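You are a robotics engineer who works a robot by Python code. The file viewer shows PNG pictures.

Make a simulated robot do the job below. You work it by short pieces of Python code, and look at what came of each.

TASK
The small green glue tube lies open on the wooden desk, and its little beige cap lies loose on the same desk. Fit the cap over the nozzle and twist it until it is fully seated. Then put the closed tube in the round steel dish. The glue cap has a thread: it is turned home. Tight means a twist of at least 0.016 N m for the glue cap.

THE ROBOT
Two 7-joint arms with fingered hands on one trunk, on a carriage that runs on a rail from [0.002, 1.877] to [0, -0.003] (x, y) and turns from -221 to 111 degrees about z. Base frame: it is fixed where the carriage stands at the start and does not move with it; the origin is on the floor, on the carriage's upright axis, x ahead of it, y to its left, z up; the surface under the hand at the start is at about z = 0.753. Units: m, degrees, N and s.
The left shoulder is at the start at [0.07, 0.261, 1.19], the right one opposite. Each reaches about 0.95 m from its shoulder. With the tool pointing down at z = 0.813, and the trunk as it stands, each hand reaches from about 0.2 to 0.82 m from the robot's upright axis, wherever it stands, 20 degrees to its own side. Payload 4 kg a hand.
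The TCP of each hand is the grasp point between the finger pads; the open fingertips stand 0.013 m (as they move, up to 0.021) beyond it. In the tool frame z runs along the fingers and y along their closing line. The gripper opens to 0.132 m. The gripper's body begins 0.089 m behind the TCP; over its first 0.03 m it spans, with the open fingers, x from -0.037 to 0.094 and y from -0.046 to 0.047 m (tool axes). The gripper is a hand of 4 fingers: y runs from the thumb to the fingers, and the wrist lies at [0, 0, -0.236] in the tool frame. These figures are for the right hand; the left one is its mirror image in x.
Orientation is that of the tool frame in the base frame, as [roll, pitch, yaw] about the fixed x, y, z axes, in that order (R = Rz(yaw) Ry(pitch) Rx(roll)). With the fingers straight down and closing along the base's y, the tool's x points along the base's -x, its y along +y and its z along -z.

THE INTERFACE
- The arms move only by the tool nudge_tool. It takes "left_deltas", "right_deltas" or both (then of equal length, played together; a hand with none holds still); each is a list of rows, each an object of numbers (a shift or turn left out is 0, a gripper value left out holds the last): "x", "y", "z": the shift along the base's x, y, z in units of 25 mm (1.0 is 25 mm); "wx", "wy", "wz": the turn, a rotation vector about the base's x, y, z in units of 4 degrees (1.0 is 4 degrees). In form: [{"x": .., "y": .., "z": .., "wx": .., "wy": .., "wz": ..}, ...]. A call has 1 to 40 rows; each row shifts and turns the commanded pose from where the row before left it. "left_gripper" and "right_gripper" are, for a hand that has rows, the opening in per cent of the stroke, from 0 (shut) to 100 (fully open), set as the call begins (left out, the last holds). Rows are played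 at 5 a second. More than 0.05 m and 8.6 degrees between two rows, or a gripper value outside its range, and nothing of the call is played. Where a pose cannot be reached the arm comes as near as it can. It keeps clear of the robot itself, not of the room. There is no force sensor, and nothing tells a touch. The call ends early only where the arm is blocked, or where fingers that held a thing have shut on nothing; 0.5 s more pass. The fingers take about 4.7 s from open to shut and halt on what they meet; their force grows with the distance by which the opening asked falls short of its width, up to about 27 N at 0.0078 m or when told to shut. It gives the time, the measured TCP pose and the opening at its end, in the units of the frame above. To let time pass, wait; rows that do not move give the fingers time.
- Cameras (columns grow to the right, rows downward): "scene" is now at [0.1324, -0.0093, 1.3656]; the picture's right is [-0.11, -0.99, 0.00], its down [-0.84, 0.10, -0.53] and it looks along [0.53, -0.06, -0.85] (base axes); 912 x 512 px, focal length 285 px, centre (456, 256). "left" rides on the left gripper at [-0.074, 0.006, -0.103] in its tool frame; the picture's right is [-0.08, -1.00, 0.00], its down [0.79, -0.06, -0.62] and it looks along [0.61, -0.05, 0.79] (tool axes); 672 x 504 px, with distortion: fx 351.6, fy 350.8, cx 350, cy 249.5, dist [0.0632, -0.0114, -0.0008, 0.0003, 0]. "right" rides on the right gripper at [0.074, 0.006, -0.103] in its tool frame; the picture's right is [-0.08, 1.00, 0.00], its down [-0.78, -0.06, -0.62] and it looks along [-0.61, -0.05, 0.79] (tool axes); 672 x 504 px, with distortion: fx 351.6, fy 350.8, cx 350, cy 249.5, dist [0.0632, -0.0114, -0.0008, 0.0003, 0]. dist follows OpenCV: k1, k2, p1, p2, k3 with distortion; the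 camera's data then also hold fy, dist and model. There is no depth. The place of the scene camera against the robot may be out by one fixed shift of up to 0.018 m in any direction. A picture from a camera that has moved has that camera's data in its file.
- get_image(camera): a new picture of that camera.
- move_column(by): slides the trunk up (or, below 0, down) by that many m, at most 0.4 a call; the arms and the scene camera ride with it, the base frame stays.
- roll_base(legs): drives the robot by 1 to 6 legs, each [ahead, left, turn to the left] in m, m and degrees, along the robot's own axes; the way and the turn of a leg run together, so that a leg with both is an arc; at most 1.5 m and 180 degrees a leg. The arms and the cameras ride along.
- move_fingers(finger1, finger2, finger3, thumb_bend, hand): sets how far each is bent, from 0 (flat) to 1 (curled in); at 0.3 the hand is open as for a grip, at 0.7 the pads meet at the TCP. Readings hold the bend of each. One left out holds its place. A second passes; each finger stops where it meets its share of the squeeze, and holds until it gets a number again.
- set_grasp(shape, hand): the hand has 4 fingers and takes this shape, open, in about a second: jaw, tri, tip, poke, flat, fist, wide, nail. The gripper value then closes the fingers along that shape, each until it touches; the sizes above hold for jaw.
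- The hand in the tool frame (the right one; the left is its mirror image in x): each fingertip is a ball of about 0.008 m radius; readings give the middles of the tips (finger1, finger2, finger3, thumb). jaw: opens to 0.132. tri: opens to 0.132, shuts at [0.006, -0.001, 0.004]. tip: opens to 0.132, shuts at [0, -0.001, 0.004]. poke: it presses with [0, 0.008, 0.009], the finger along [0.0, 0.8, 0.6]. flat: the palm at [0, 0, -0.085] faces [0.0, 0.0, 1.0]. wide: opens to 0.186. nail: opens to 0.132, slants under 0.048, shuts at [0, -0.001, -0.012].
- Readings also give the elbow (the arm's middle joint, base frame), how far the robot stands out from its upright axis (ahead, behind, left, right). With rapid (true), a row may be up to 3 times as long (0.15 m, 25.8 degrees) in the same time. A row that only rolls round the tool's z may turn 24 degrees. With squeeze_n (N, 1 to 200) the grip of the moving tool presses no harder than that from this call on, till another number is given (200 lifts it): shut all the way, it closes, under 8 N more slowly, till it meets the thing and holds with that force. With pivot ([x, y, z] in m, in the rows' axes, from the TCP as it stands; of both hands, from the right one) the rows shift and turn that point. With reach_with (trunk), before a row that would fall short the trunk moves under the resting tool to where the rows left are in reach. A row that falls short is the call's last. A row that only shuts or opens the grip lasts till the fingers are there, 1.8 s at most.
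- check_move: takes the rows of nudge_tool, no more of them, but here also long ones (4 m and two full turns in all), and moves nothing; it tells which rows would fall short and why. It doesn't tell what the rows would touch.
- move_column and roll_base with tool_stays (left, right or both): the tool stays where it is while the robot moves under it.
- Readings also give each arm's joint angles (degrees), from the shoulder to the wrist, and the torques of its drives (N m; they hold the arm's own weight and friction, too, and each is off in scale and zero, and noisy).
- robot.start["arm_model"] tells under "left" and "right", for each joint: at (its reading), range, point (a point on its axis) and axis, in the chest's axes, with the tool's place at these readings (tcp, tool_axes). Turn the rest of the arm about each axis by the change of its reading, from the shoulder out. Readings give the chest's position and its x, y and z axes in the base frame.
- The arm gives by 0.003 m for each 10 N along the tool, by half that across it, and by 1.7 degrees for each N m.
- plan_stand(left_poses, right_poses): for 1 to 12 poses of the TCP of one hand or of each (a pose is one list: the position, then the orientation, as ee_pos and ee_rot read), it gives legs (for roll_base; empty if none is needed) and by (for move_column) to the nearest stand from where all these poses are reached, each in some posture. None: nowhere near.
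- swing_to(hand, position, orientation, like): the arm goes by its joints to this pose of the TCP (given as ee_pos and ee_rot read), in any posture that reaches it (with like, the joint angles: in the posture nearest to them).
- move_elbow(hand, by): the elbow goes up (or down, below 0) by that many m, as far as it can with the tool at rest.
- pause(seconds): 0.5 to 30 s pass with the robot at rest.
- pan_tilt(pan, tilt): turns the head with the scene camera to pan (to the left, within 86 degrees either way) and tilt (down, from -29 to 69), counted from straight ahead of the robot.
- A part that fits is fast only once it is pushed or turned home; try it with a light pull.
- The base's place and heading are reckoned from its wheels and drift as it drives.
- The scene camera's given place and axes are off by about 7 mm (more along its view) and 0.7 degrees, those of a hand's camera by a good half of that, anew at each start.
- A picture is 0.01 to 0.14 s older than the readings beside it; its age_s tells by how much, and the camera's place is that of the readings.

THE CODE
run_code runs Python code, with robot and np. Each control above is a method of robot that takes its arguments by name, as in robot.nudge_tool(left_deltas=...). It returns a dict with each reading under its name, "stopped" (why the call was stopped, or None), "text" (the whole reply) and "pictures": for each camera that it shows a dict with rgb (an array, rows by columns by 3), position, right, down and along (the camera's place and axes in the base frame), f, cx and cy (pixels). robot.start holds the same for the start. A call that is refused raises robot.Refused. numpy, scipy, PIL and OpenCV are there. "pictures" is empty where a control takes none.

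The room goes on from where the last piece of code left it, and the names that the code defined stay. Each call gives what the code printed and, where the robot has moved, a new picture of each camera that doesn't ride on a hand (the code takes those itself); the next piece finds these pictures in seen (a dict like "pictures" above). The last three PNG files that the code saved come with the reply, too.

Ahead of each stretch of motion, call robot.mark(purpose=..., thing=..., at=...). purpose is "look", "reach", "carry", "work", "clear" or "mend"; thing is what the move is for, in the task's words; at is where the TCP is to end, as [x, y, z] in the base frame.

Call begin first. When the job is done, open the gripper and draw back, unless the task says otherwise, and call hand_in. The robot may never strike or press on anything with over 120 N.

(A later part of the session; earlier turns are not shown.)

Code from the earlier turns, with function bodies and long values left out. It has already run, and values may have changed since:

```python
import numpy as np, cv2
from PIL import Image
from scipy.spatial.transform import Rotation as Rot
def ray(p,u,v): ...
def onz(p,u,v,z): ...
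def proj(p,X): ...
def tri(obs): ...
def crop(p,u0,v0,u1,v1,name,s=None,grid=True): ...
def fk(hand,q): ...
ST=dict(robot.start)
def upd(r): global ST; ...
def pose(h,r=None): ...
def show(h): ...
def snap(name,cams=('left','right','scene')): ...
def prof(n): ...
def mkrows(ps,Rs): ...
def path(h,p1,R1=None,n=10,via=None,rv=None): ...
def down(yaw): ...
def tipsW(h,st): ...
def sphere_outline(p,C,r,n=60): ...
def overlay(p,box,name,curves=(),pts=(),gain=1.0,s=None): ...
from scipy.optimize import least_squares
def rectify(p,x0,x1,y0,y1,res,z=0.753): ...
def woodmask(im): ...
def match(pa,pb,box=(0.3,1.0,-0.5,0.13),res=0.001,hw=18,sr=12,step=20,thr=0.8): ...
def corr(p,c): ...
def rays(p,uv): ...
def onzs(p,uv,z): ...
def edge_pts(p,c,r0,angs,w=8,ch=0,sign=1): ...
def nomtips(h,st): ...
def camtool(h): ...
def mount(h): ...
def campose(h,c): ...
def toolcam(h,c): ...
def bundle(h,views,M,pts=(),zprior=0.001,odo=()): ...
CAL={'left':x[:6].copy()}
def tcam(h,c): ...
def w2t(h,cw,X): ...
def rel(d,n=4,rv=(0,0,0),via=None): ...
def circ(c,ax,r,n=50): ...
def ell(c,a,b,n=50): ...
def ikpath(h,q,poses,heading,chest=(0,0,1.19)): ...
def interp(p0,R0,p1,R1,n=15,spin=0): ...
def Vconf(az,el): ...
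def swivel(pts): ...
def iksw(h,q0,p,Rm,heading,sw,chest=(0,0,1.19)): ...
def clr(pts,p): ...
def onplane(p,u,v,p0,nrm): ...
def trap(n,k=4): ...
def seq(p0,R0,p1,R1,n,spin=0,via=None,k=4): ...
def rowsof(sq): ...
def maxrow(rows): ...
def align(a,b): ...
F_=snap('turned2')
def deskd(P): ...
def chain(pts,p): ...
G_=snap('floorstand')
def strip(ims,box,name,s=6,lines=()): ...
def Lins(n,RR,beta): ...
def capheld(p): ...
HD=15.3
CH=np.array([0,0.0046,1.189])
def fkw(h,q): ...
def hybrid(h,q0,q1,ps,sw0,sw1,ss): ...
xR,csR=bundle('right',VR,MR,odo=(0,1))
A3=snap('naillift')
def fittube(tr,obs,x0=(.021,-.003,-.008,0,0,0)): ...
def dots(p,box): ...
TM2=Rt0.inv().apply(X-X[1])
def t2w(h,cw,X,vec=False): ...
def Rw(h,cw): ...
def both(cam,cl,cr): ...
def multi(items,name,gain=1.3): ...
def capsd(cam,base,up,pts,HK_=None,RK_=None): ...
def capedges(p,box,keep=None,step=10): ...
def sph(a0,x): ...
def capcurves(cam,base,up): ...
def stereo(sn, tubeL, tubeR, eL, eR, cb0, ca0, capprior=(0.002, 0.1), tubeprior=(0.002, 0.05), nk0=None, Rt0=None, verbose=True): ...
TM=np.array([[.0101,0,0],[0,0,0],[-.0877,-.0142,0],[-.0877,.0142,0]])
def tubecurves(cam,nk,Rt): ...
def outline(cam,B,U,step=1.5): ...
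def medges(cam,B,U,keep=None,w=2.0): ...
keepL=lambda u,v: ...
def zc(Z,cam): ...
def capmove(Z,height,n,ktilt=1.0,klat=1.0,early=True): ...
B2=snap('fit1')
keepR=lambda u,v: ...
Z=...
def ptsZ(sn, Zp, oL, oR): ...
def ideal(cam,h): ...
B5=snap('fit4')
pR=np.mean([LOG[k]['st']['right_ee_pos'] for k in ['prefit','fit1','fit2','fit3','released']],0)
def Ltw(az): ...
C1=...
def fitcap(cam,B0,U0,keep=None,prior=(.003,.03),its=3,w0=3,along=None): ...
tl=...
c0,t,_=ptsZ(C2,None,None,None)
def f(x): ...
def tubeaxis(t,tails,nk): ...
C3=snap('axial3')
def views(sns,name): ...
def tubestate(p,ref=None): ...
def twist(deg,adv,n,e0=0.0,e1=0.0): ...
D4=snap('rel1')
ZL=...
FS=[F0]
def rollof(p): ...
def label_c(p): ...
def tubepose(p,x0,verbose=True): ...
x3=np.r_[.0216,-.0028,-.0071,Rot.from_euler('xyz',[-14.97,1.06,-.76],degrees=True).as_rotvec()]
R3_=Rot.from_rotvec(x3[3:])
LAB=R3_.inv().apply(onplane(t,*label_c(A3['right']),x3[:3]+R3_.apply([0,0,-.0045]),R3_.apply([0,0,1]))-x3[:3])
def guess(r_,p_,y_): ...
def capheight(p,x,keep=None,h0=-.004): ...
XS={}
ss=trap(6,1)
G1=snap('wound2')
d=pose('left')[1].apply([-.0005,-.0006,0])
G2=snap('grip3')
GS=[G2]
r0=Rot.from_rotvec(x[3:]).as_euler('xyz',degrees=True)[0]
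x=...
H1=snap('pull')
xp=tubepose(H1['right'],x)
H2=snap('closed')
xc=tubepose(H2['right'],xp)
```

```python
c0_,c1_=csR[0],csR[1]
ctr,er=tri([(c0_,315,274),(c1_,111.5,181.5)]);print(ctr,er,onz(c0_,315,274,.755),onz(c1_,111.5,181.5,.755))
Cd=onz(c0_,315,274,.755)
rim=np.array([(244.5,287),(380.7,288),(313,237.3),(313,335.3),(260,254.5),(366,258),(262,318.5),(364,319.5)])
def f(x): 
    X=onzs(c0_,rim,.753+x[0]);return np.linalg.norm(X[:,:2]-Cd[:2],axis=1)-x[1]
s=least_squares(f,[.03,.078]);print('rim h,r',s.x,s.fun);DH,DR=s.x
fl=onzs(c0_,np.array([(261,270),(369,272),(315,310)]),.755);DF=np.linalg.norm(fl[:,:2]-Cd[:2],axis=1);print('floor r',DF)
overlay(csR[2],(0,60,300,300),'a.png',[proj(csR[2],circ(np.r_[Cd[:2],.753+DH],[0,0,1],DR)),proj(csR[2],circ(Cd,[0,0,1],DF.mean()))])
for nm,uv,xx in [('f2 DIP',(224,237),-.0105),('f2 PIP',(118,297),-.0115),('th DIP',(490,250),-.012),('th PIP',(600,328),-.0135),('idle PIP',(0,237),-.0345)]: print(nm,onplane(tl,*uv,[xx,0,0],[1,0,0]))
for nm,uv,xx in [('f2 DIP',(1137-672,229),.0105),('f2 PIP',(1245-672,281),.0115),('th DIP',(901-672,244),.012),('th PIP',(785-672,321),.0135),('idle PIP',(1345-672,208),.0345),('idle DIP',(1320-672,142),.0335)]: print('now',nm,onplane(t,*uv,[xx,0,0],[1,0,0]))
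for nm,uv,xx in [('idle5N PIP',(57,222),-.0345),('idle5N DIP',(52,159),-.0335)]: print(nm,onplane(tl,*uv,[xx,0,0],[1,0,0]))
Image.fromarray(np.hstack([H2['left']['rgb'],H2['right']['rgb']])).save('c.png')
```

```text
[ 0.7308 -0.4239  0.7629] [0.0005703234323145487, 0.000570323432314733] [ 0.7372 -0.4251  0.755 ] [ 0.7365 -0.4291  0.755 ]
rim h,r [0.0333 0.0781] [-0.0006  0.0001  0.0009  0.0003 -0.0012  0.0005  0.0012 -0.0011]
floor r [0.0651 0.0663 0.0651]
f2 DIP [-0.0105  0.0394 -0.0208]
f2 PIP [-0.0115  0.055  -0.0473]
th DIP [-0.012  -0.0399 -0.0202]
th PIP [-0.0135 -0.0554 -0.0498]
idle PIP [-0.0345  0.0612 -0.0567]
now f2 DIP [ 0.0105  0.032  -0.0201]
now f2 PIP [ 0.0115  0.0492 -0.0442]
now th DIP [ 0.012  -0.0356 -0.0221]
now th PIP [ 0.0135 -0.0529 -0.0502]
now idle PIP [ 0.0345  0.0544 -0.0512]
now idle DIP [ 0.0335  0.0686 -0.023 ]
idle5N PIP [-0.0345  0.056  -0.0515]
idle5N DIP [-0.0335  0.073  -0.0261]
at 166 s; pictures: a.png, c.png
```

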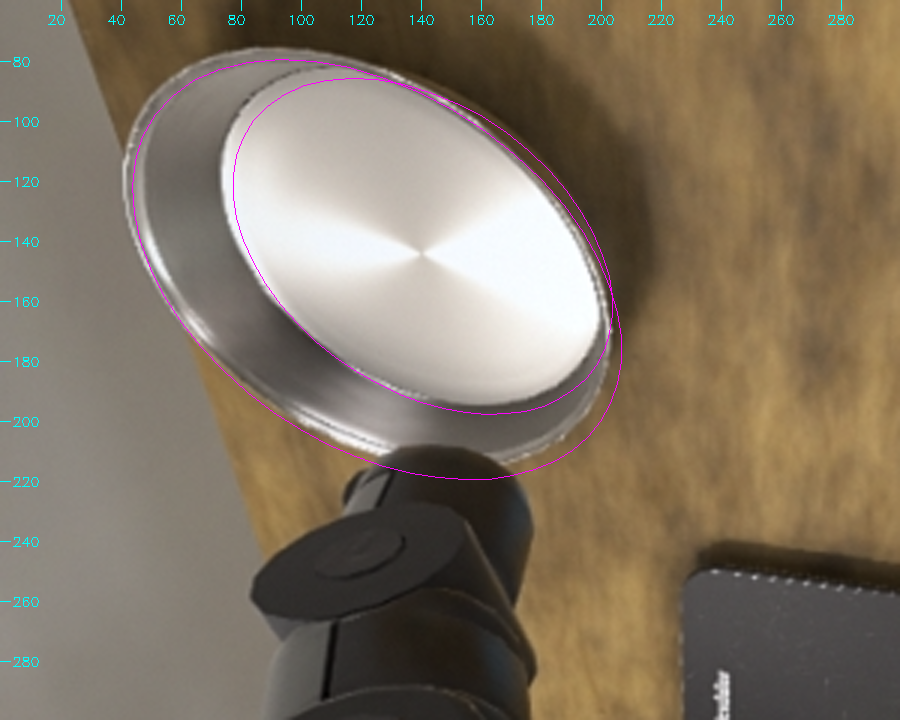

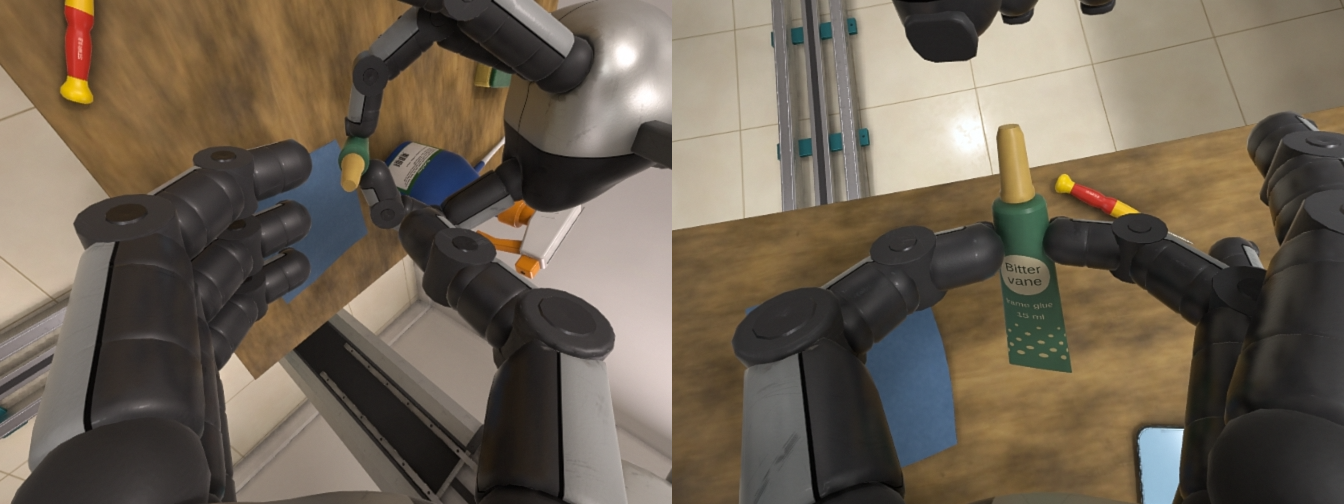

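```python
from scipy.optimize import minimize
def chainS(x,pts,rs):
    out=[]
    for (a,ra),(b,rb) in zip(zip(pts,rs),list(zip(pts,rs))[1:]):
        for s in np.linspace(0,1,7): out.append([x,*(np.array(a)*(1-s)+np.array(b)*s),ra*(1-s)+rb*s])
    return out
SPH=[]
for pts in [[(.0125,-.011),(.032,-.020),(.049,-.044)],[(.021,-.0107),(.041,-.021),(.056,-.048)]]: SPH+=chainS(0,pts,[.008,.010,.0125])[2:]
for pts in [[(-.0175,-.013),(-.0356,-.022),(-.053,-.05)],[(-.023,-.0125),(-.042,-.021),(-.057,-.05)]]: SPH+=chainS(0,pts,[.0094,.0115,.014])[2:]
for xx in [-.023,.023]:
    for pts in [[(.078,.003),(.0686,-.023),(.054,-.051)],[(.091,-.003),(.073,-.026),(.056,-.0515)],[(.102,-.012),(.083,-.033),(.061,-.057)]]: SPH+=chainS(xx,pts,[.009,.010,.0125])
SPH=np.array(SPH);Rtc=Rot.from_rotvec(xc[3:])
TP=np.vstack([circ([.0158,0,0],[1,0,0],.003,8),circ([-.005,0,0],[1,0,0],.0055,8),ell(np.array([-.009,0,0]),[0,.0095,0],[0,0,.0072],16),TM[2:]]);TP=xc[:3]+Rtc.apply(TP)
def segd(P2,a,b):
    a,b=np.array(a),np.array(b);s=np.clip((P2-a)@(b-a)/((b-a)@(b-a)),0,1);return np.linalg.norm(P2-a-np.outer(s,b-a),axis=1)
def place(x,gap=.0015):
    Rm=Rot.from_euler('xy',x[2:4],degrees=True)*down(0);T=Rm.apply(TP);p=np.array([x[0],x[1],.002+gap-T[:,2].min()]);T=T+p
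    C=Rm.apply(SPH[:,:3])+p;rz=lambda P:np.c_[np.hypot(P[:,0],P[:,1]),P[:,2]]
    wall=lambda P:np.minimum(segd(rz(P),(.066,.001),(.074,.032))-.001,segd(rz(P),(.074,.032),(.077,.032))-.0013)
    return p,Rm,dict(hand_wall=(wall(C)-SPH[:,3]).min(),hand_floor=(C[:,2]-SPH[:,3]-.002*(np.hypot(C[:,0],C[:,1])<.07)).min(),tube_wall=wall(T).min(),tail=T[-2:,2].mean()-.002,belly=T[16:32,2].min()-.002)
for gap in [.001,.003,.005]:
    s=minimize(lambda x:-min(v*w for v,w in zip(list(place(x*[.01,.01,1,1],gap)[2].values())[:3],[1,1.5,1]))*1e3,[1.4,-2,-10,-8],method='Nelder-Mead',options=dict(maxiter=1500,xatol=1e-3,fatol=1e-3))
    print(gap,s.x,place(s.x*[.01,.01,1,1],gap)[0],{k:round(v*1e3,1) for k,v in place(s.x*[.01,.01,1,1],gap)[2].items()})
    if gap==.003: XP=s.x*[.01,.01,1,1]
Cd2=onz(csR[2],140,144,.755);print(Cd2)
pp,Rp,_=place(XP,.003)
for yaw in [0,20,40,60]:
    Rz=Rot.from_euler('z',yaw,degrees=True);pw=Rz.apply(pp)+[Cd2[0],Cd2[1],.753]
    q,pts,e=iksw('right',[70,50,-90,50,-90,70,-80],pw,Rz*Rp,HD,0,CH);print(yaw,pw,q.round(),round(e,4),round(clr(pts,pw),3))
```

```text
0.001 [  1.2316  -4.2488 -62.5174 -72.3981] [ 0.0123 -0.0425  0.0689] {'hand_wall': np.float64(23.5), 'hand_floor': np.float64(44.6), 'tube_wall': np.float64(23.5), 'tail': np.float64(6.2), 'belly': np.float64(75.0)}
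0.003 [  2.4134  -4.5421 -75.1024 -80.6128] [ 0.0241 -0.0454  0.0727] {'hand_wall': np.float64(19.0), 'hand_floor': np.float64(46.1), 'tube_wall': np.float64(25.4), 'tail': np.float64(6.3), 'belly': np.float64(80.2)}
0.005 [  1.3036  -2.5499 -16.2936  -7.3664] [ 0.013  -0.0255  0.0099] {'hand_wall': np.float64(5.8), 'hand_floor': np.float64(4.2), 'tube_wall': np.float64(5.8), 'tail': np.float64(12.5), 'belly': np.float64(5.9)}
[ 0.7334 -0.4282  0.755 ]
0 [ 0.7576 -0.4736  0.8257] [  50.   39.  -62.   56. -199.  103.    8.] 0.0 0.168
20 [ 0.7716 -0.4626  0.8257] [  42.   49.  -60.   76. -204.   92.    7.] 0.0 0.196
40 [ 0.7811 -0.4475  0.8257] [  30.   56.  -51.   87. -211.   75.    6.] 0.0 0.22
60 [ 0.7848 -0.43    0.8257] [  15.   60.  -36.   93. -220.   52.    9.] 0.0 0.254
at 166 s; pictures: none, as the robot has not moved
```

```python
for gap in [.002,.003,.004]:
    s=minimize(lambda x:-min(v*w for v,w in zip(list(place(x*[.01,.01,1,1],gap)[2].values())[:3],[1,1.5,1]))*1e3,[1.3,-2.5,-15,-7],method='Nelder-Mead',bounds=[(0,3),(-4,0),(-20,-5),(-10,0)],options=dict(maxiter=1500,xatol=1e-3,fatol=1e-3))
    print(gap,s.x,place(s.x*[.01,.01,1,1],gap)[0],{k:round(v*1e3,1) for k,v in place(s.x*[.01,.01,1,1],gap)[2].items()})
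    if gap==.003: XP=s.x*[.01,.01,1,1]
pp,Rp,_=place(XP,.003);Rz=Rot.from_euler('z',45,degrees=True);pw=Rz.apply(pp)+[Cd2[0],Cd2[1],.753];Rwd=Rz*Rp
pr0,Rr0=pose('right');pr0=pR.copy()
sqR=seq(pr0,Rr0,pw+[0,0,.065],Rwd,20,via=[.71,-.22,.93],k=5)
q=np.array(ST['right_joint angles']);sw=swivel(fk('right',q)[2])
for p,Rm in sqR[::4]+[(pw,Rwd)]:
    q,pts,e=iksw('right',q,p,Rm,HD,sw,CH);print(p,q.round(),round(e,4),round(clr(pts,p),3))
rr=rowsof(sqR);rl=rel(-ZL*.09+[-.03,0.02,0],10)+[{}]*10
c=robot.check_move(left_deltas=rl+[{}],right_deltas=rr+[dict(z=-2.6)]);print(c['text'],maxrow(rr))
if c['text'].startswith('every'):
    robot.mark(purpose='carry',thing='closed glue tube',at=[float(v) for v in pw])
    r=upd(robot.nudge_tool(left_deltas=rl,right_deltas=rr));show('right')
    J1=snap('overdish');xd=tubepose(J1['right'],xc);cj=corr(J1['right'],CAL['right'])
    overlay(cj,(0,0,672,504),'a.png',[proj(cj,circ(np.r_[Cd2[:2],.753+DH],[0,0,1],DR,100)),proj(cj,circ(Cd2,[0,0,1],DF.mean(),100))],pts=proj(cj,Cd2),s=2)
```

```text
0.002 [  1.4809  -2.6235 -17.2343  -9.9997] [ 0.0148 -0.0262  0.0102] {'hand_wall': np.float64(6.0), 'hand_floor': np.float64(4.0), 'tube_wall': np.float64(6.0), 'tail': np.float64(9.6), 'belly': np.float64(6.7)}
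0.003 [  1.4844  -2.6132 -18.2257  -9.7646] [ 0.0148 -0.0261  0.0112] {'hand_wall': np.float64(6.6), 'hand_floor': np.float64(4.4), 'tube_wall': np.float64(6.6), 'tail': np.float64(10.9), 'belly': np.float64(7.5)}
0.004 [  1.6655  -2.6906 -18.831  -10.    ] [ 0.0167 -0.0269  0.0126] {'hand_wall': np.float64(8.0), 'hand_floor': np.float64(5.3), 'tube_wall': np.float64(8.0), 'tail': np.float64(12.0), 'belly': np.float64(9.0)}
[0.6045 0.0356 0.9299] [  71.   54.  -86.   97.  -70.   36. -133.] 0.0 0.144
[ 0.6286 -0.024   0.9285] [  70.   59.  -82.   97.  -75.   42. -128.] 0.0 0.167
[ 0.6754 -0.1484  0.9161] [  67.   67.  -74.   93.  -84.   53. -123.] 0.0 0.199
[ 0.7163 -0.2705  0.89  ] [  62.   70.  -66.   85.  -94.   61. -120.] 0.0 0.258
[ 0.7493 -0.3848  0.8515] [  56.   68.  -60.   73. -107.   66. -119.] 0.0 0.293
[ 0.7624 -0.4362  0.8292] [  54.   66.  -57.   66. -113.   67. -119.] 0.0 0.302
[ 0.7624 -0.4362  0.7642] [  47.   62.  -53.   60. -116.   61. -121.] 0.0 0.286
every row is in reach
left fingertips at the last pose, as now bent (base frame): [[0.612, 0.166, 1.042], [0.59, 0.171, 1.038], [0.568, 0.178, 1.035], [0.576, 0.137, 1.071]]
right fingertips at the last pose, as now bent (base frame): [[0.829, -0.475, 0.79], [0.768, -0.444, 0.778], [0.797, -0.507, 0.782], [0.747, -0.422, 0.772]] (np.float64(34.36958771185552), np.float64(4.130672155376811))
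right t 170.4 stopped None [0.7626, -0.4347, 0.8292] [161.5, -9.7, 45.5] open 0.0102 
 q [80.2, 68.1, -97.5, 65.2, -98.7, 55.8, -116.3] tau [17.39, 3.81, 7.69, -0.75, 0.49, -0.32, 0.18] elbow [0.3827, -0.5066, 1.1569] 
 tips [[0.0229, 0.0782, 0.0031], [0.0007, 0.012, -0.0103], [-0.0231, 0.0778, 0.0027], [-0.0002, -0.0172, -0.0117]] [0.26, 0.73, 0.27, 0.55]
neck [ 0.0212 -0.001  -0.0036] rpy [-19.9  -6.9  -0.3] 12
at 170 s; pictures: scene, a.png
```

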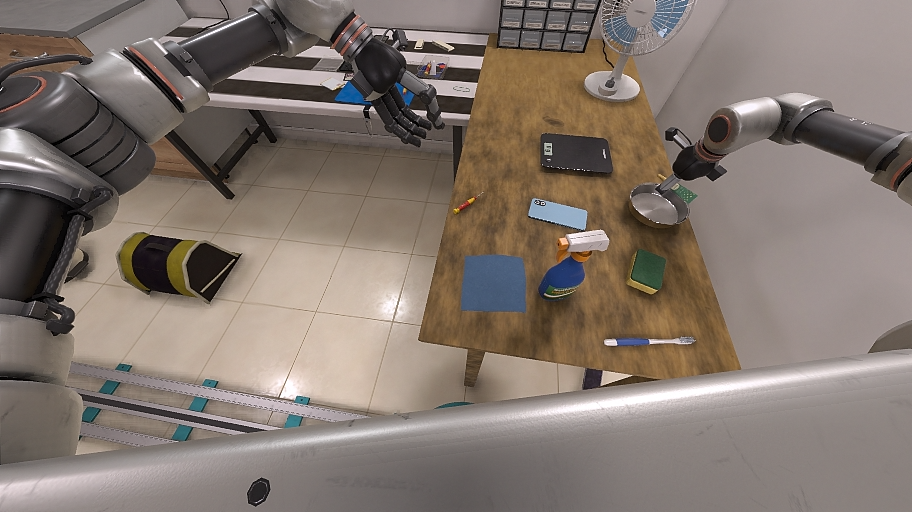

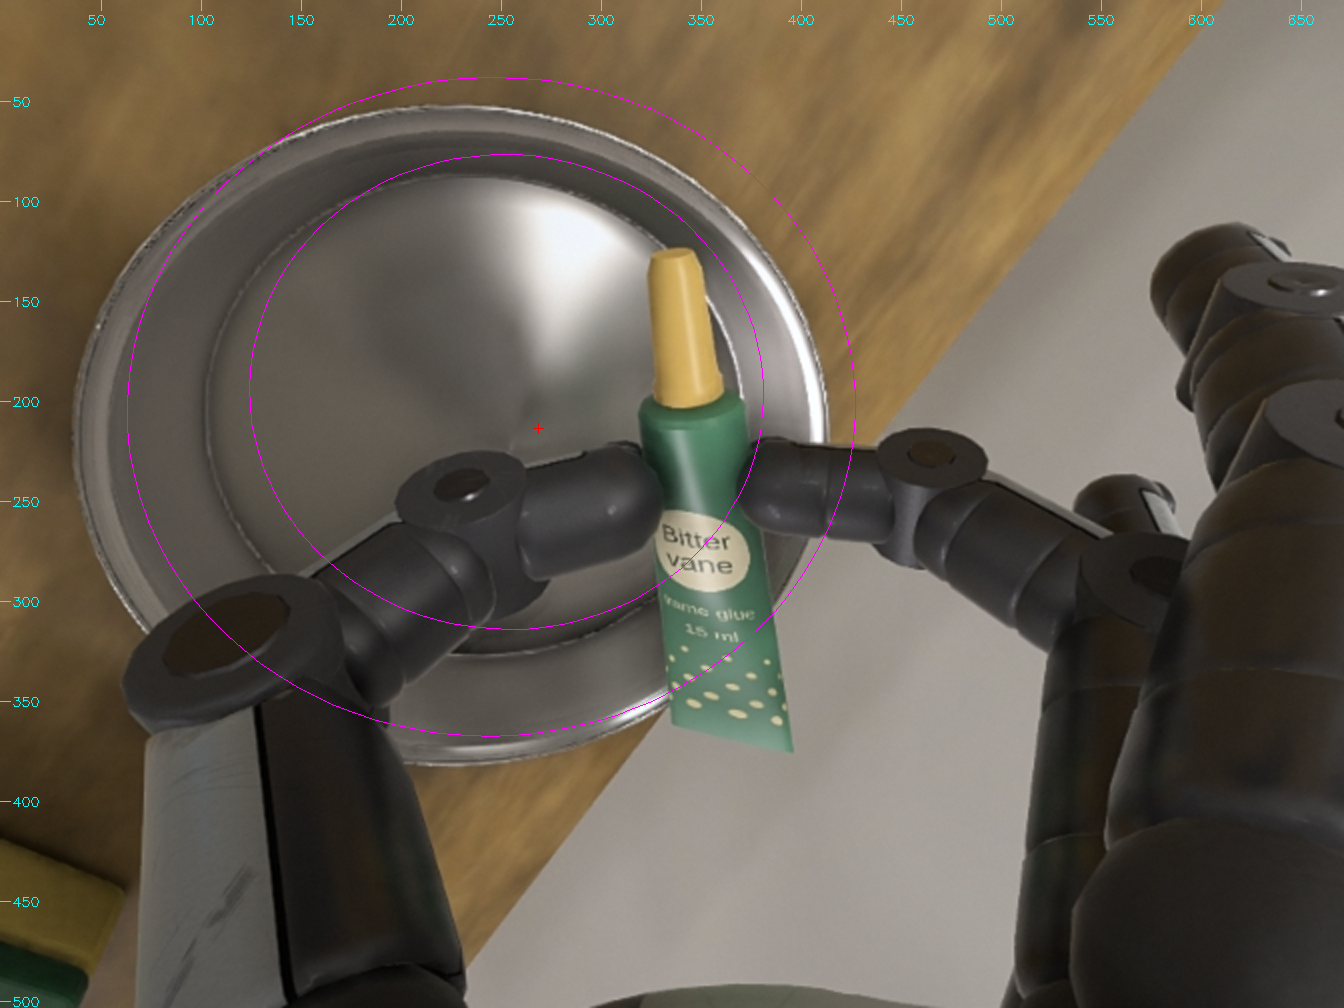

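```python
rimJ=np.array([(36,212),(233,52),(414.5,213),(230,383),(73,317),(330,360),(370,118),(133,74)])
flJ=np.array([(103,205),(230,87),(370,195),(240,327),(135,287),(330,122)])
rim2=np.array([(40.5,118),(95,75.3),(203.5,172),(110,205.5)]);fl2=np.array([(73.5,118),(160,194.5)])
fl0=np.array([(261,270),(369,272),(315,310)])
def f(x):
    r=[x[6:12]/.0015]
    for cam,rm_,fl_,ce,off in [(cj,rimJ,flJ,(256,221),np.zeros(3)),(csR[2],rim2,fl2,(140,144),x[6:9]),(csR[0],rim,fl0,(315,274),x[9:12])]:
        cam=dict(cam,position=cam['position']+off)
        r+=[(np.linalg.norm(onzs(cam,rm_,.753+x[2])[:,:2]-x[:2],axis=1)-x[3])/.0007,(np.linalg.norm(onzs(cam,fl_,.753+x[4])[:,:2]-x[:2],axis=1)-x[5])/.001,(onz(cam,*ce,.753+x[12])[:2]-x[:2])/.001]
    return np.concatenate(r)
s=least_squares(f,np.r_[.73,-.425,.035,.078,.005,.064,np.zeros(6),.005],x_scale=.001,loss='soft_l1');DS=s.x;print(DS*1e3,np.sqrt(np.mean(s.fun**2)),np.sqrt(np.diag(np.linalg.inv(s.jac.T@s.jac)))*1e3)
overlay(cj,(0,0,480,420),'a.png',[proj(cj,circ(np.r_[DS[:2],.753+DS[2]],[0,0,1],DS[3],100)),proj(cj,circ(np.r_[DS[:2],.753+DS[4]],[0,0,1],DS[5],100))],pts=proj(cj,np.r_[DS[:2],.753+DS[12]]),s=2)
multi([(B5['left'],(265,345,345,430),7),(G_['scene'],(415,85,480,135),9)],'b.png')
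```

```text
[ 726.7293 -422.6062   43.0079   75.0444   12.2453   63.6174   -0.8865
   -0.4473   -0.275     0.0223   -0.0027   -0.8615   12.7855] 1.0559935605003787 [0.4197 0.4134 0.8819 0.3692 1.3999 0.5816 1.0143 0.7985 1.1027 1.2631
 0.4986 1.0038 1.2895]
at 170 s; pictures: a.png, b.png
```

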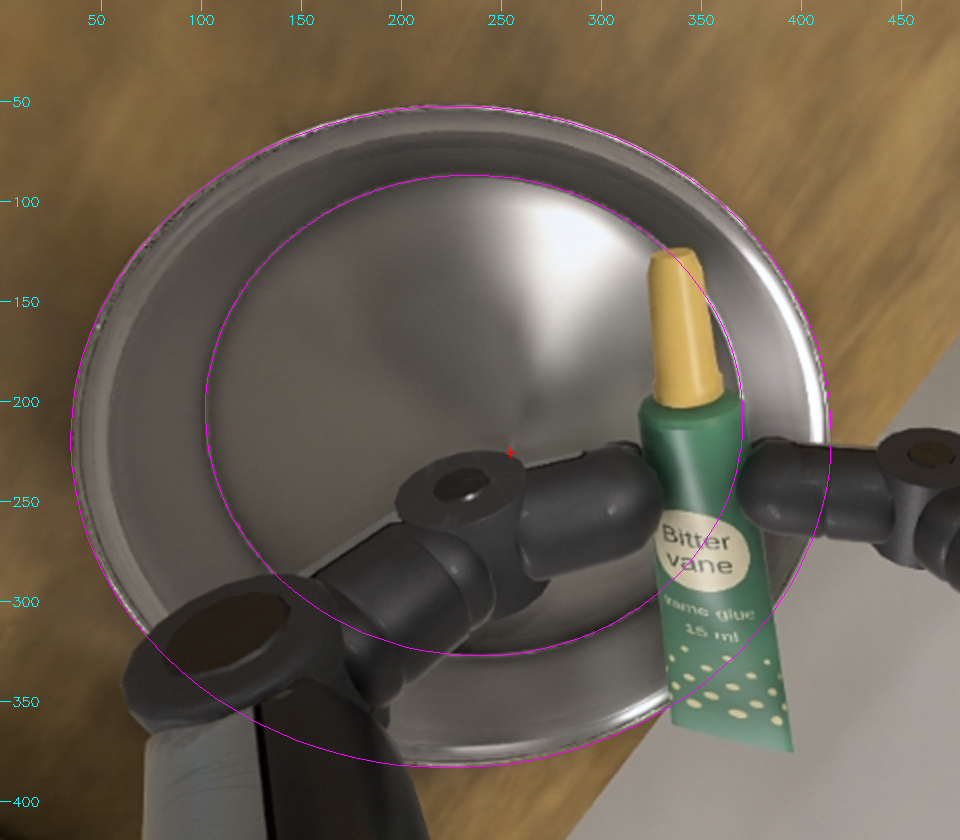

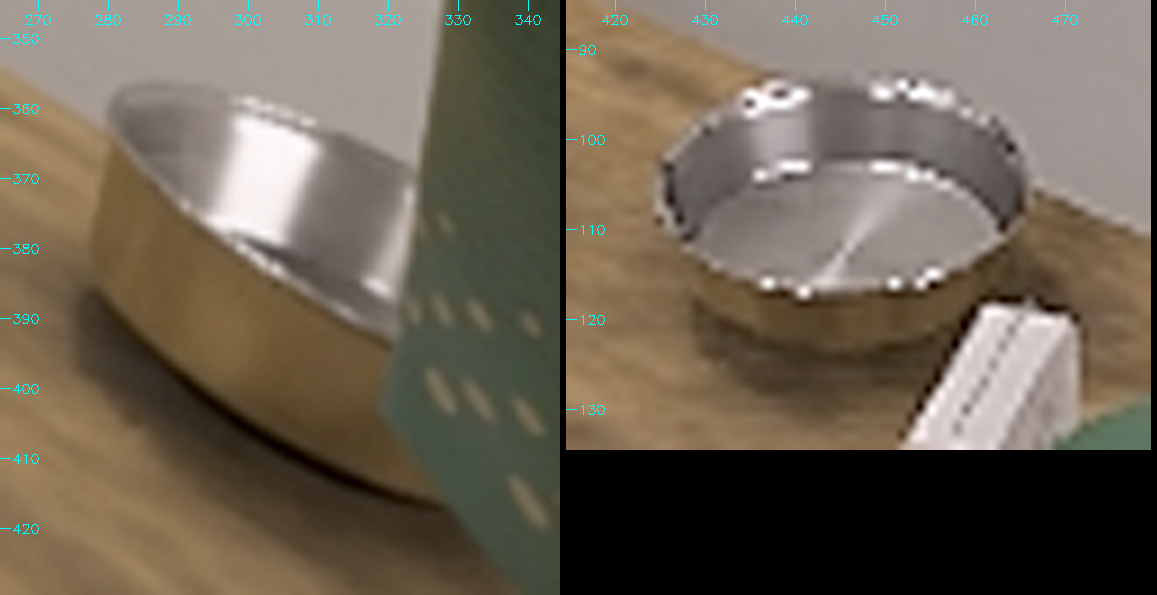

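```python
Rtd=Rot.from_rotvec(xd[3:]);TP=xd[:3]+Rtd.apply(np.vstack([circ([.0158,0,0],[1,0,0],.003,8),circ([-.005,0,0],[1,0,0],.0055,8),ell(np.array([-.009,0,0]),[0,.0095,0],[0,0,.0072],16),TM[2:]]))
FZ=.012
def place(x,gap):
    Rm=Rot.from_euler('xy',x[2:4],degrees=True)*down(0);T=Rm.apply(TP);p=np.array([x[0],x[1],FZ+gap-T[:,2].min()]);T=T+p
    C=Rm.apply(SPH[:,:3])+p;rz=lambda P:np.c_[np.hypot(P[:,0],P[:,1]),P[:,2]]
    wall=lambda P:segd(rz(P),(.065,.005),(.0725,.0415))-.0027
    return p,Rm,dict(hand_wall=(wall(C)-SPH[:,3]).min(),hand_floor=(C[:,2]-SPH[:,3]-FZ*(np.hypot(C[:,0],C[:,1])<.068)).min(),tube_wall=wall(T).min(),tail=T[-2:,2].mean()-FZ,belly=T[16:32,2].min()-FZ)
for gap in [.001,.002,.003]:
    s=minimize(lambda x:-min(v*w for v,w in zip(list(place(x*[.01,.01,1,1],gap)[2].values())[:3],[1,1.5,1]))*1e3,[1.3,-2.3,-15,-7],method='Nelder-Mead',bounds=[(0,3),(-4,0),(-20,-5),(-11,0)],options=dict(maxiter=1500,xatol=1e-3,fatol=1e-3))
    print(gap,s.x,place(s.x*[.01,.01,1,1],gap)[0],{k:round(float(v)*1e3,1) for k,v in place(s.x*[.01,.01,1,1],gap)[2].items()})
    if gap==.002: XP=s.x*[.01,.01,1,1]
pp,Rp,mg=place(XP,.002);pw=Rz.apply(pp)+[DS[0],DS[1],.753];Rwd=Rz*Rp
pj=t2w('right',cj,np.zeros(3));Rj=Rw('right',cj);print(pj,pw)
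if min(list(mg.values())[:3])>.003:
    robot.mark(purpose='carry',thing='closed glue tube',at=[float(v) for v in pw])
    r=upd(robot.nudge_tool(right_deltas=rel(pw-pj,10,rv=(Rwd*Rj.inv()).as_rotvec(),via=(pw-pj)*[1,1,.25])));show('right')
    K1=snap('indish');xe=tubepose(K1['right'],xd);ck=corr(K1['right'],CAL['right'])
    overlay(ck,(0,0,672,504),'a.png',[proj(ck,circ(np.r_[DS[:2],.753+DS[2]],[0,0,1],DS[3],200)),proj(ck,circ(np.r_[DS[:2],.753+DS[4]],[0,0,1],DS[5],100))],s=2)
```

```text
0.001 [  1.5571  -2.3556 -18.1492 -11.    ] [ 0.0156 -0.0236  0.0213] {'hand_wall': 6.7, 'hand_floor': 4.5, 'tube_wall': 6.7, 'tail': 9.7, 'belly': 7.6}
0.002 [  1.6652  -2.4018 -18.7742 -11.    ] [ 0.0167 -0.024   0.0224] {'hand_wall': 7.8, 'hand_floor': 5.2, 'tube_wall': 7.8, 'tail': 10.8, 'belly': 8.7}
0.003 [  1.7161  -2.3951 -19.5328 -10.9821] [ 0.0172 -0.024   0.0236] {'hand_wall': 8.7, 'hand_floor': 5.8, 'tube_wall': 8.7, 'tail': 11.9, 'belly': 9.8}
[ 0.7633 -0.4347  0.8301] [ 0.7555 -0.4278  0.7754]
right t 172.7 stopped None [0.7552, -0.4285, 0.7761] [161.7, -11.0, 45.0] open 0.0102 
 q [74.1, 66.6, -98.0, 64.0, -98.5, 48.6, -113.9] tau [17.54, 5.24, 7.67, -0.49, 0.58, -0.21, 0.14] elbow [0.3875, -0.5, 1.1343] 
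 tips [[0.0229, 0.0782, 0.0031], [0.0007, 0.012, -0.0103], [-0.0231, 0.0778, 0.0027], [-0.0002, -0.0172, -0.0117]] [0.26, 0.73, 0.27, 0.55]
neck [ 0.0209 -0.0009 -0.0029] rpy [-19.7  -8.5  -0.1] 12
at 173 s; pictures: scene, a.png
```

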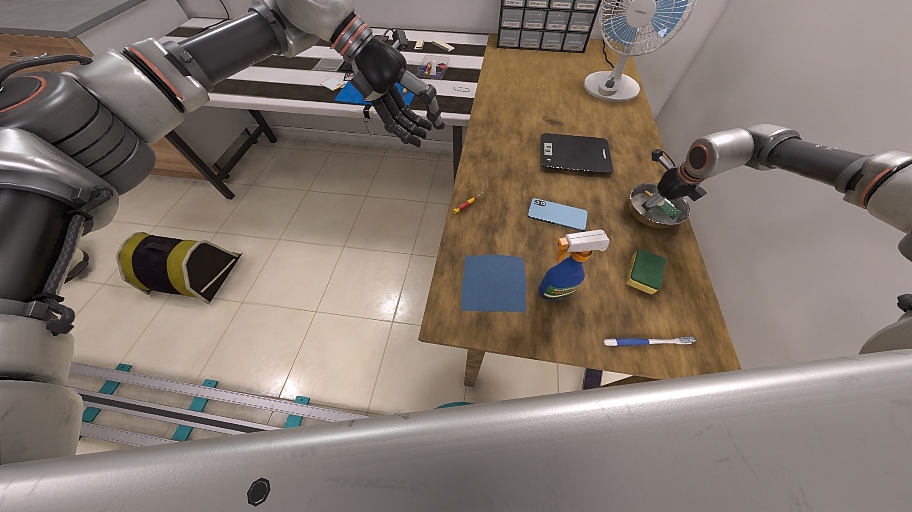

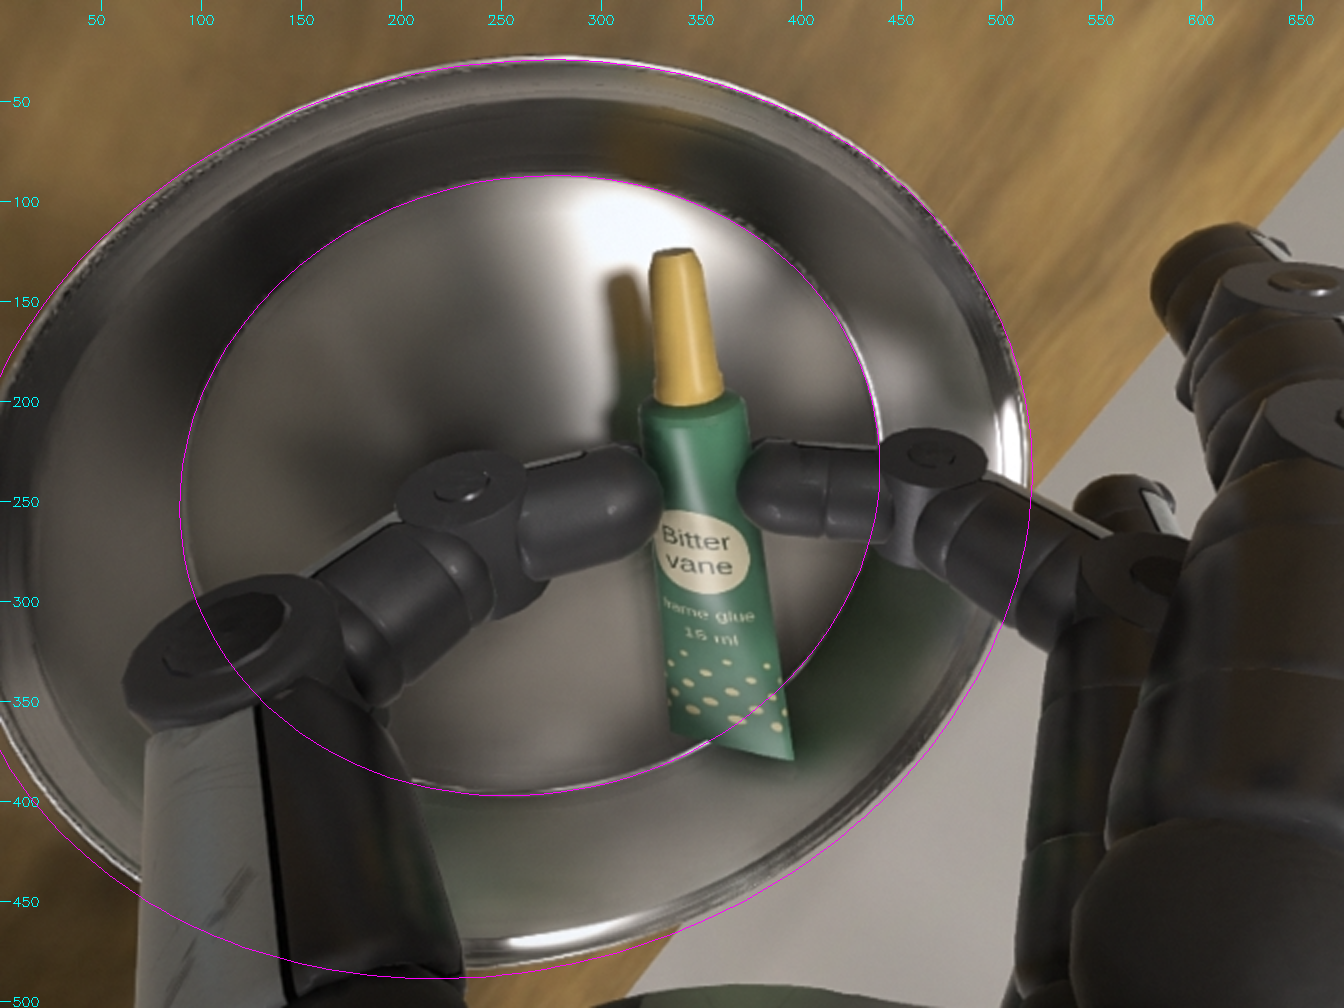

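```python
robot.mark(purpose='clear',thing='closed glue tube',at=[0.72,-0.40,0.92])
r=upd(robot.nudge_tool(right_deltas=[dict(z=-.04)]+[{}]*6,right_gripper=22));show('right')
K2=snap('laid');ck2=corr(K2['right'],CAL['right'])
overlay(ck2,(0,0,672,504),'a.png',[proj(ck2,circ(np.r_[DS[:2],.753+DS[2]],[0,0,1],DS[3],200))],s=2)
```

```text
right t 174.5 stopped None [0.7549, -0.4284, 0.7745] [161.7, -11.1, 45.0] open 0.0283 
 q [73.9, 66.5, -97.9, 63.8, -98.4, 48.4, -114.0] tau [16.84, 5.93, 7.91, -0.65, 0.63, -0.25, 0.09] elbow [0.3875, -0.5, 1.1343] 
 tips [[0.0236, 0.1003, -0.0113], [0.0002, 0.0215, -0.01], [-0.0238, 0.1021, -0.0117], [-0.0004, -0.0235, -0.0125]] [0.02, 0.66, 0.02, 0.5]
at 174 s; pictures: scene, a.png
```

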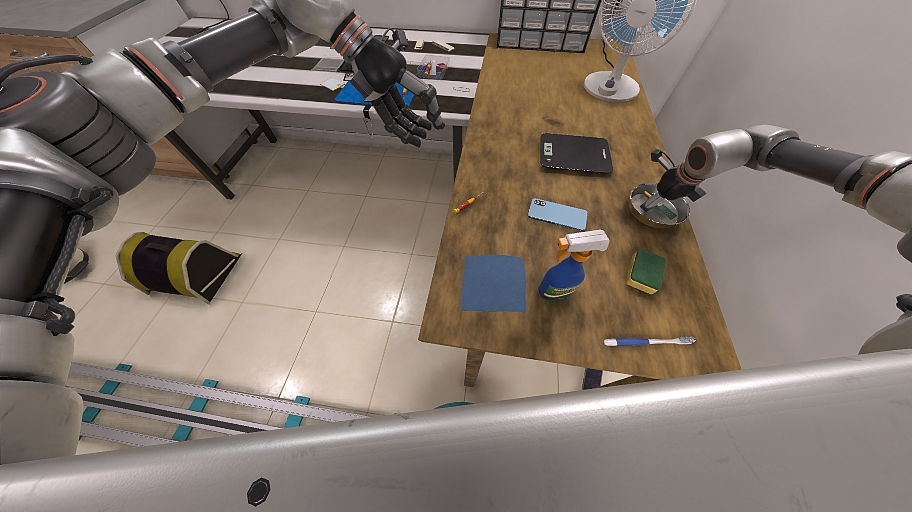

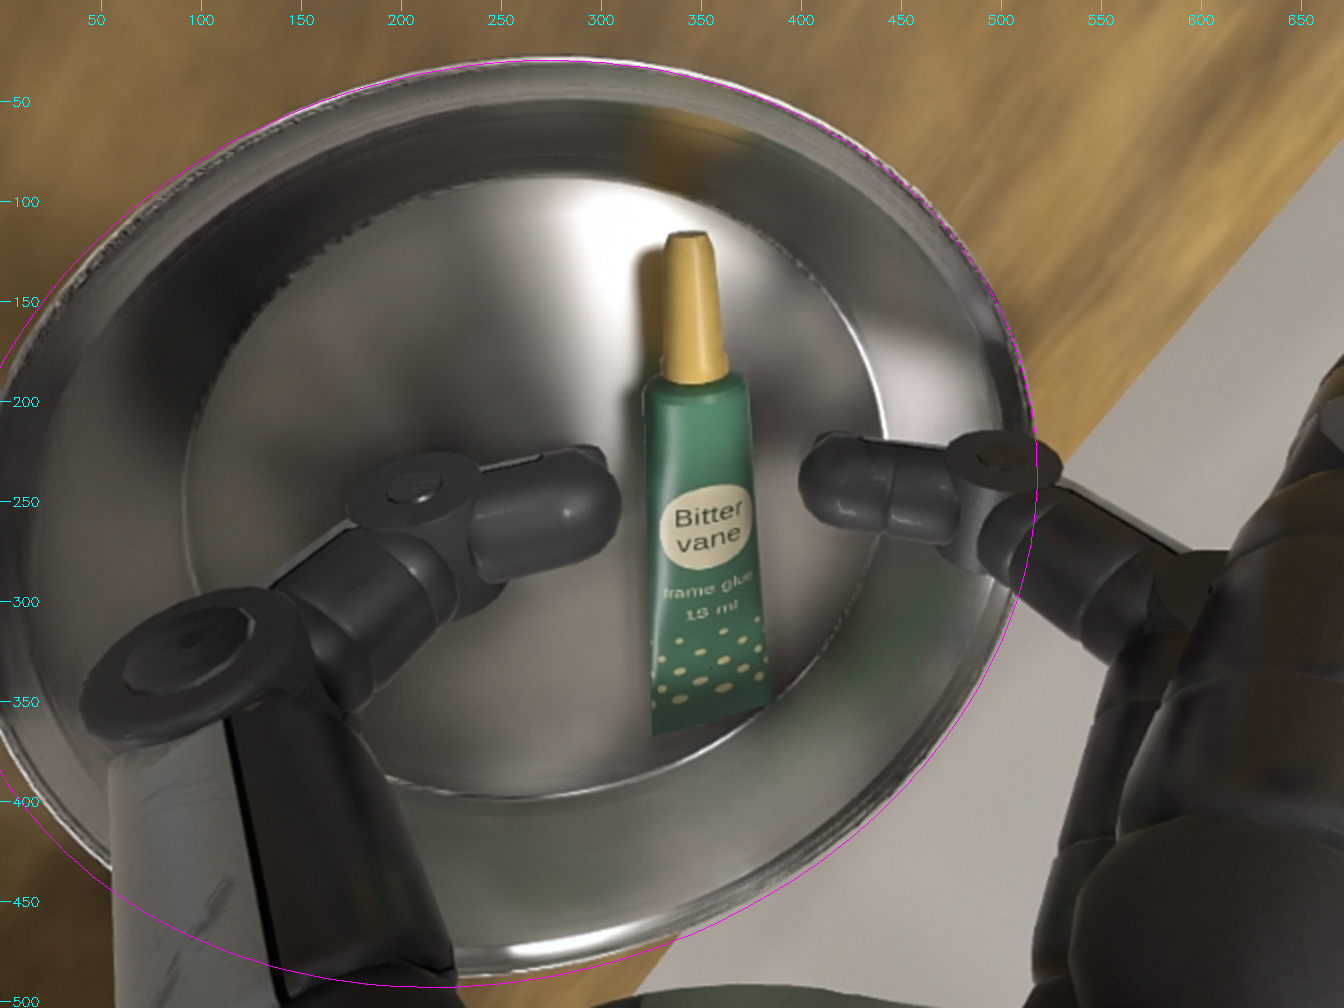

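```python
robot.mark(purpose='clear',thing='closed glue tube',at=[0.725,-0.428,0.925])
r=upd(robot.nudge_tool(right_deltas=rel([-.03,0,.15],10,via=[0,0,.1])));show('right');show('left')
K3=snap('end')
Image.fromarray(K3['right']['rgb']).save('r.png')
multi([(F_['scene'],(410,110,740,380),2),(K3['scene'],(410,110,740,380),2)],'a.png',gain=1.0)
multi([(K2['right'],(305,105,390,225),7),(H2['right'],(305,105,390,225),7)],'b.png')
```

```text
right t 177.0 stopped None [0.7256, -0.4295, 0.9235] [161.5, -11.1, 44.9] open 0.0284 
 q [88.4, 77.0, -93.4, 80.2, -102.1, 67.3, -111.6] tau [14.76, 1.64, 9.89, -0.3, 0.61, -0.21, 0.05] elbow [0.3389, -0.5416, 1.1858] 
 tips [[0.0236, 0.1003, -0.0113], [0.0002, 0.0215, -0.01], [-0.0238, 0.1021, -0.0117], [-0.0004, -0.0235, -0.0125]] [0.02, 0.66, 0.02, 0.5]
left t 177.0 stopped None [0.5846, 0.1584, 1.0574] [-140.6, 8.0, 164.1] open 0.0309 
 q [89.8, 21.7, -88.2, 63.8, -52.9, 78.2, -85.4] tau [23.27, -1.29, 9.91, 0.06, 1.43, 0.06, 0.06] elbow [0.317, 0.4766, 1.1863] 
 tips [[-0.0231, 0.0239, 0.0049], [-0.0001, 0.0244, 0.0058], [0.0234, 0.0242, 0.0057], [0.0001, -0.0267, 0.0043]] [0.6, 0.6, 0.6, 0.61]
at 177 s; pictures: scene, r.png, a.png, b.png
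```

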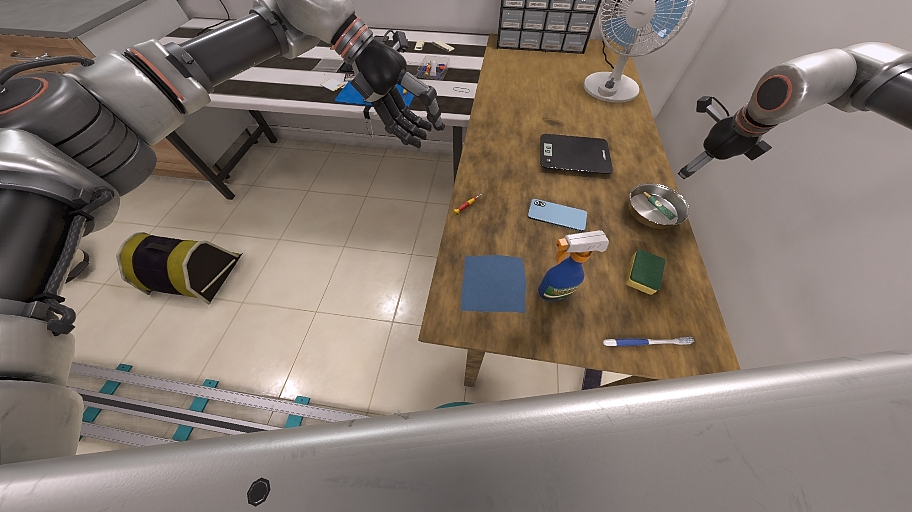

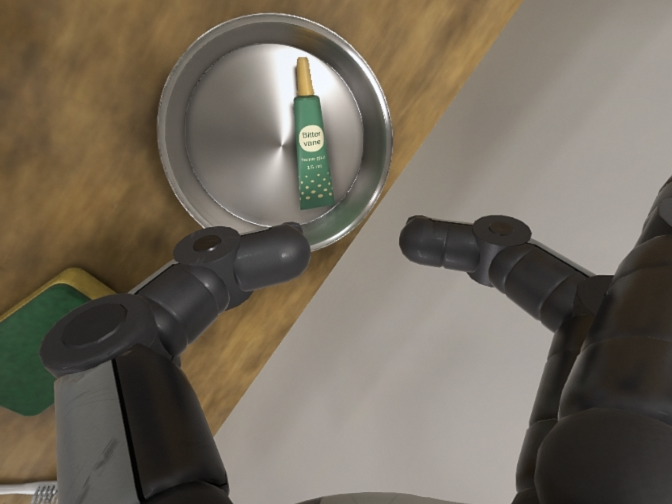

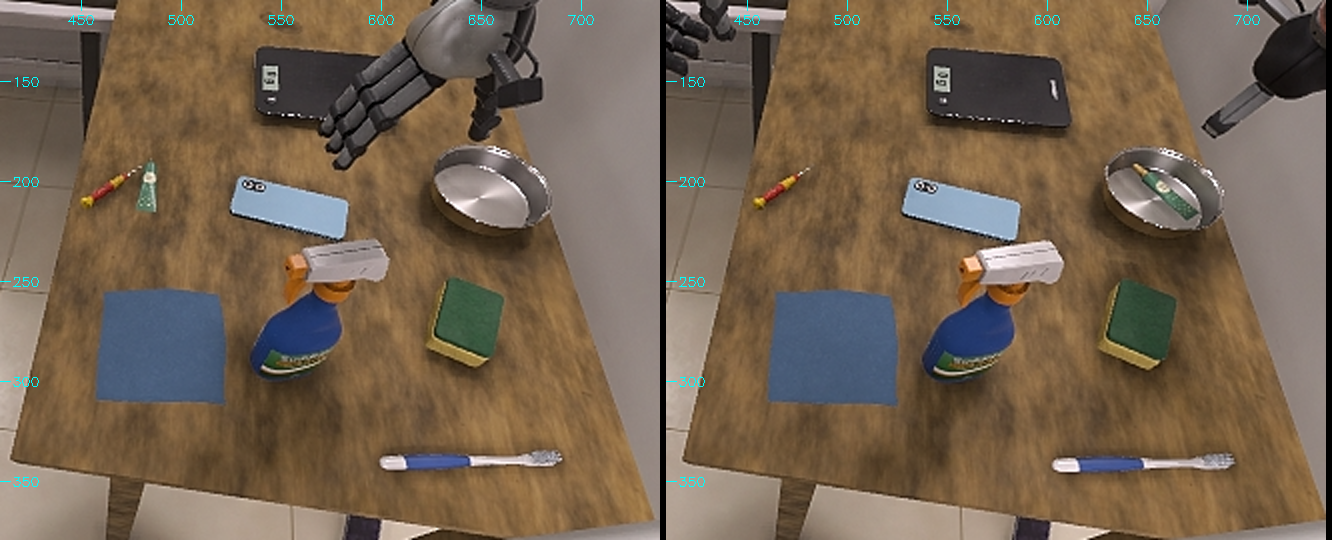

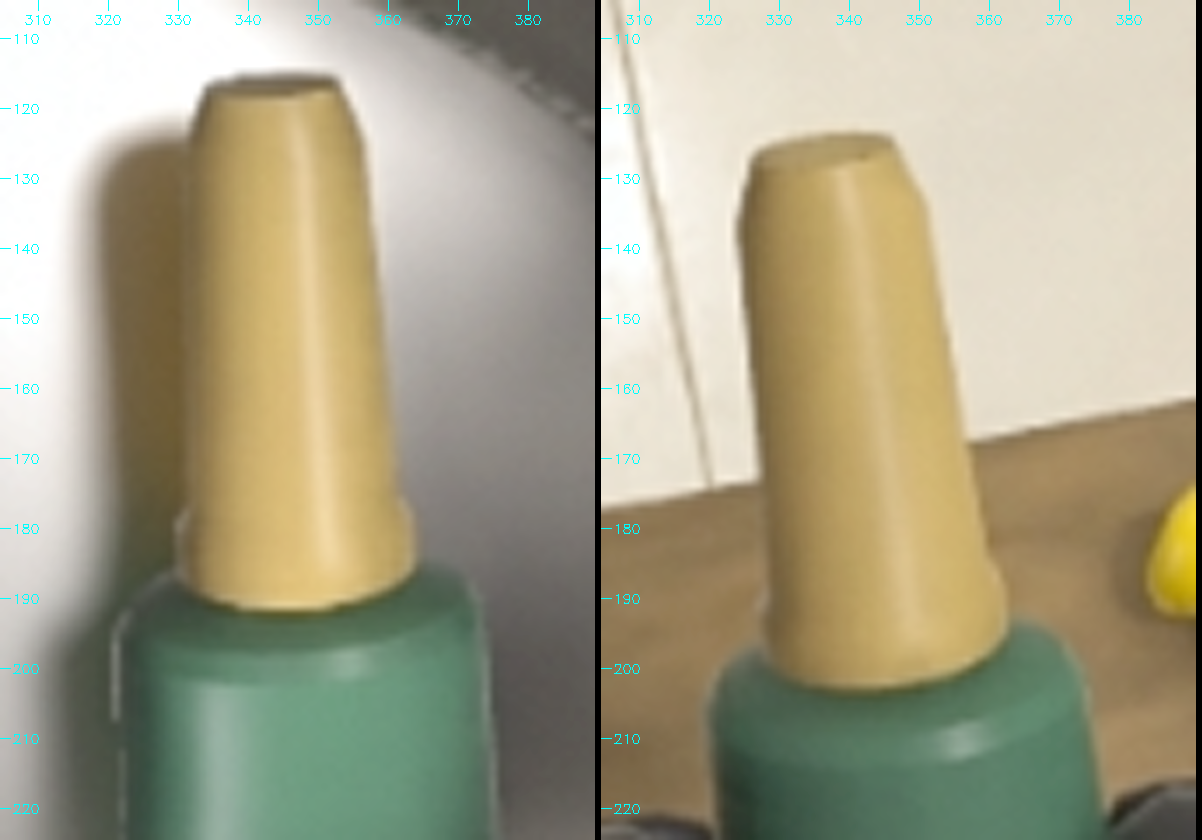

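Request:
hand_in()

```text
Handed in.
```

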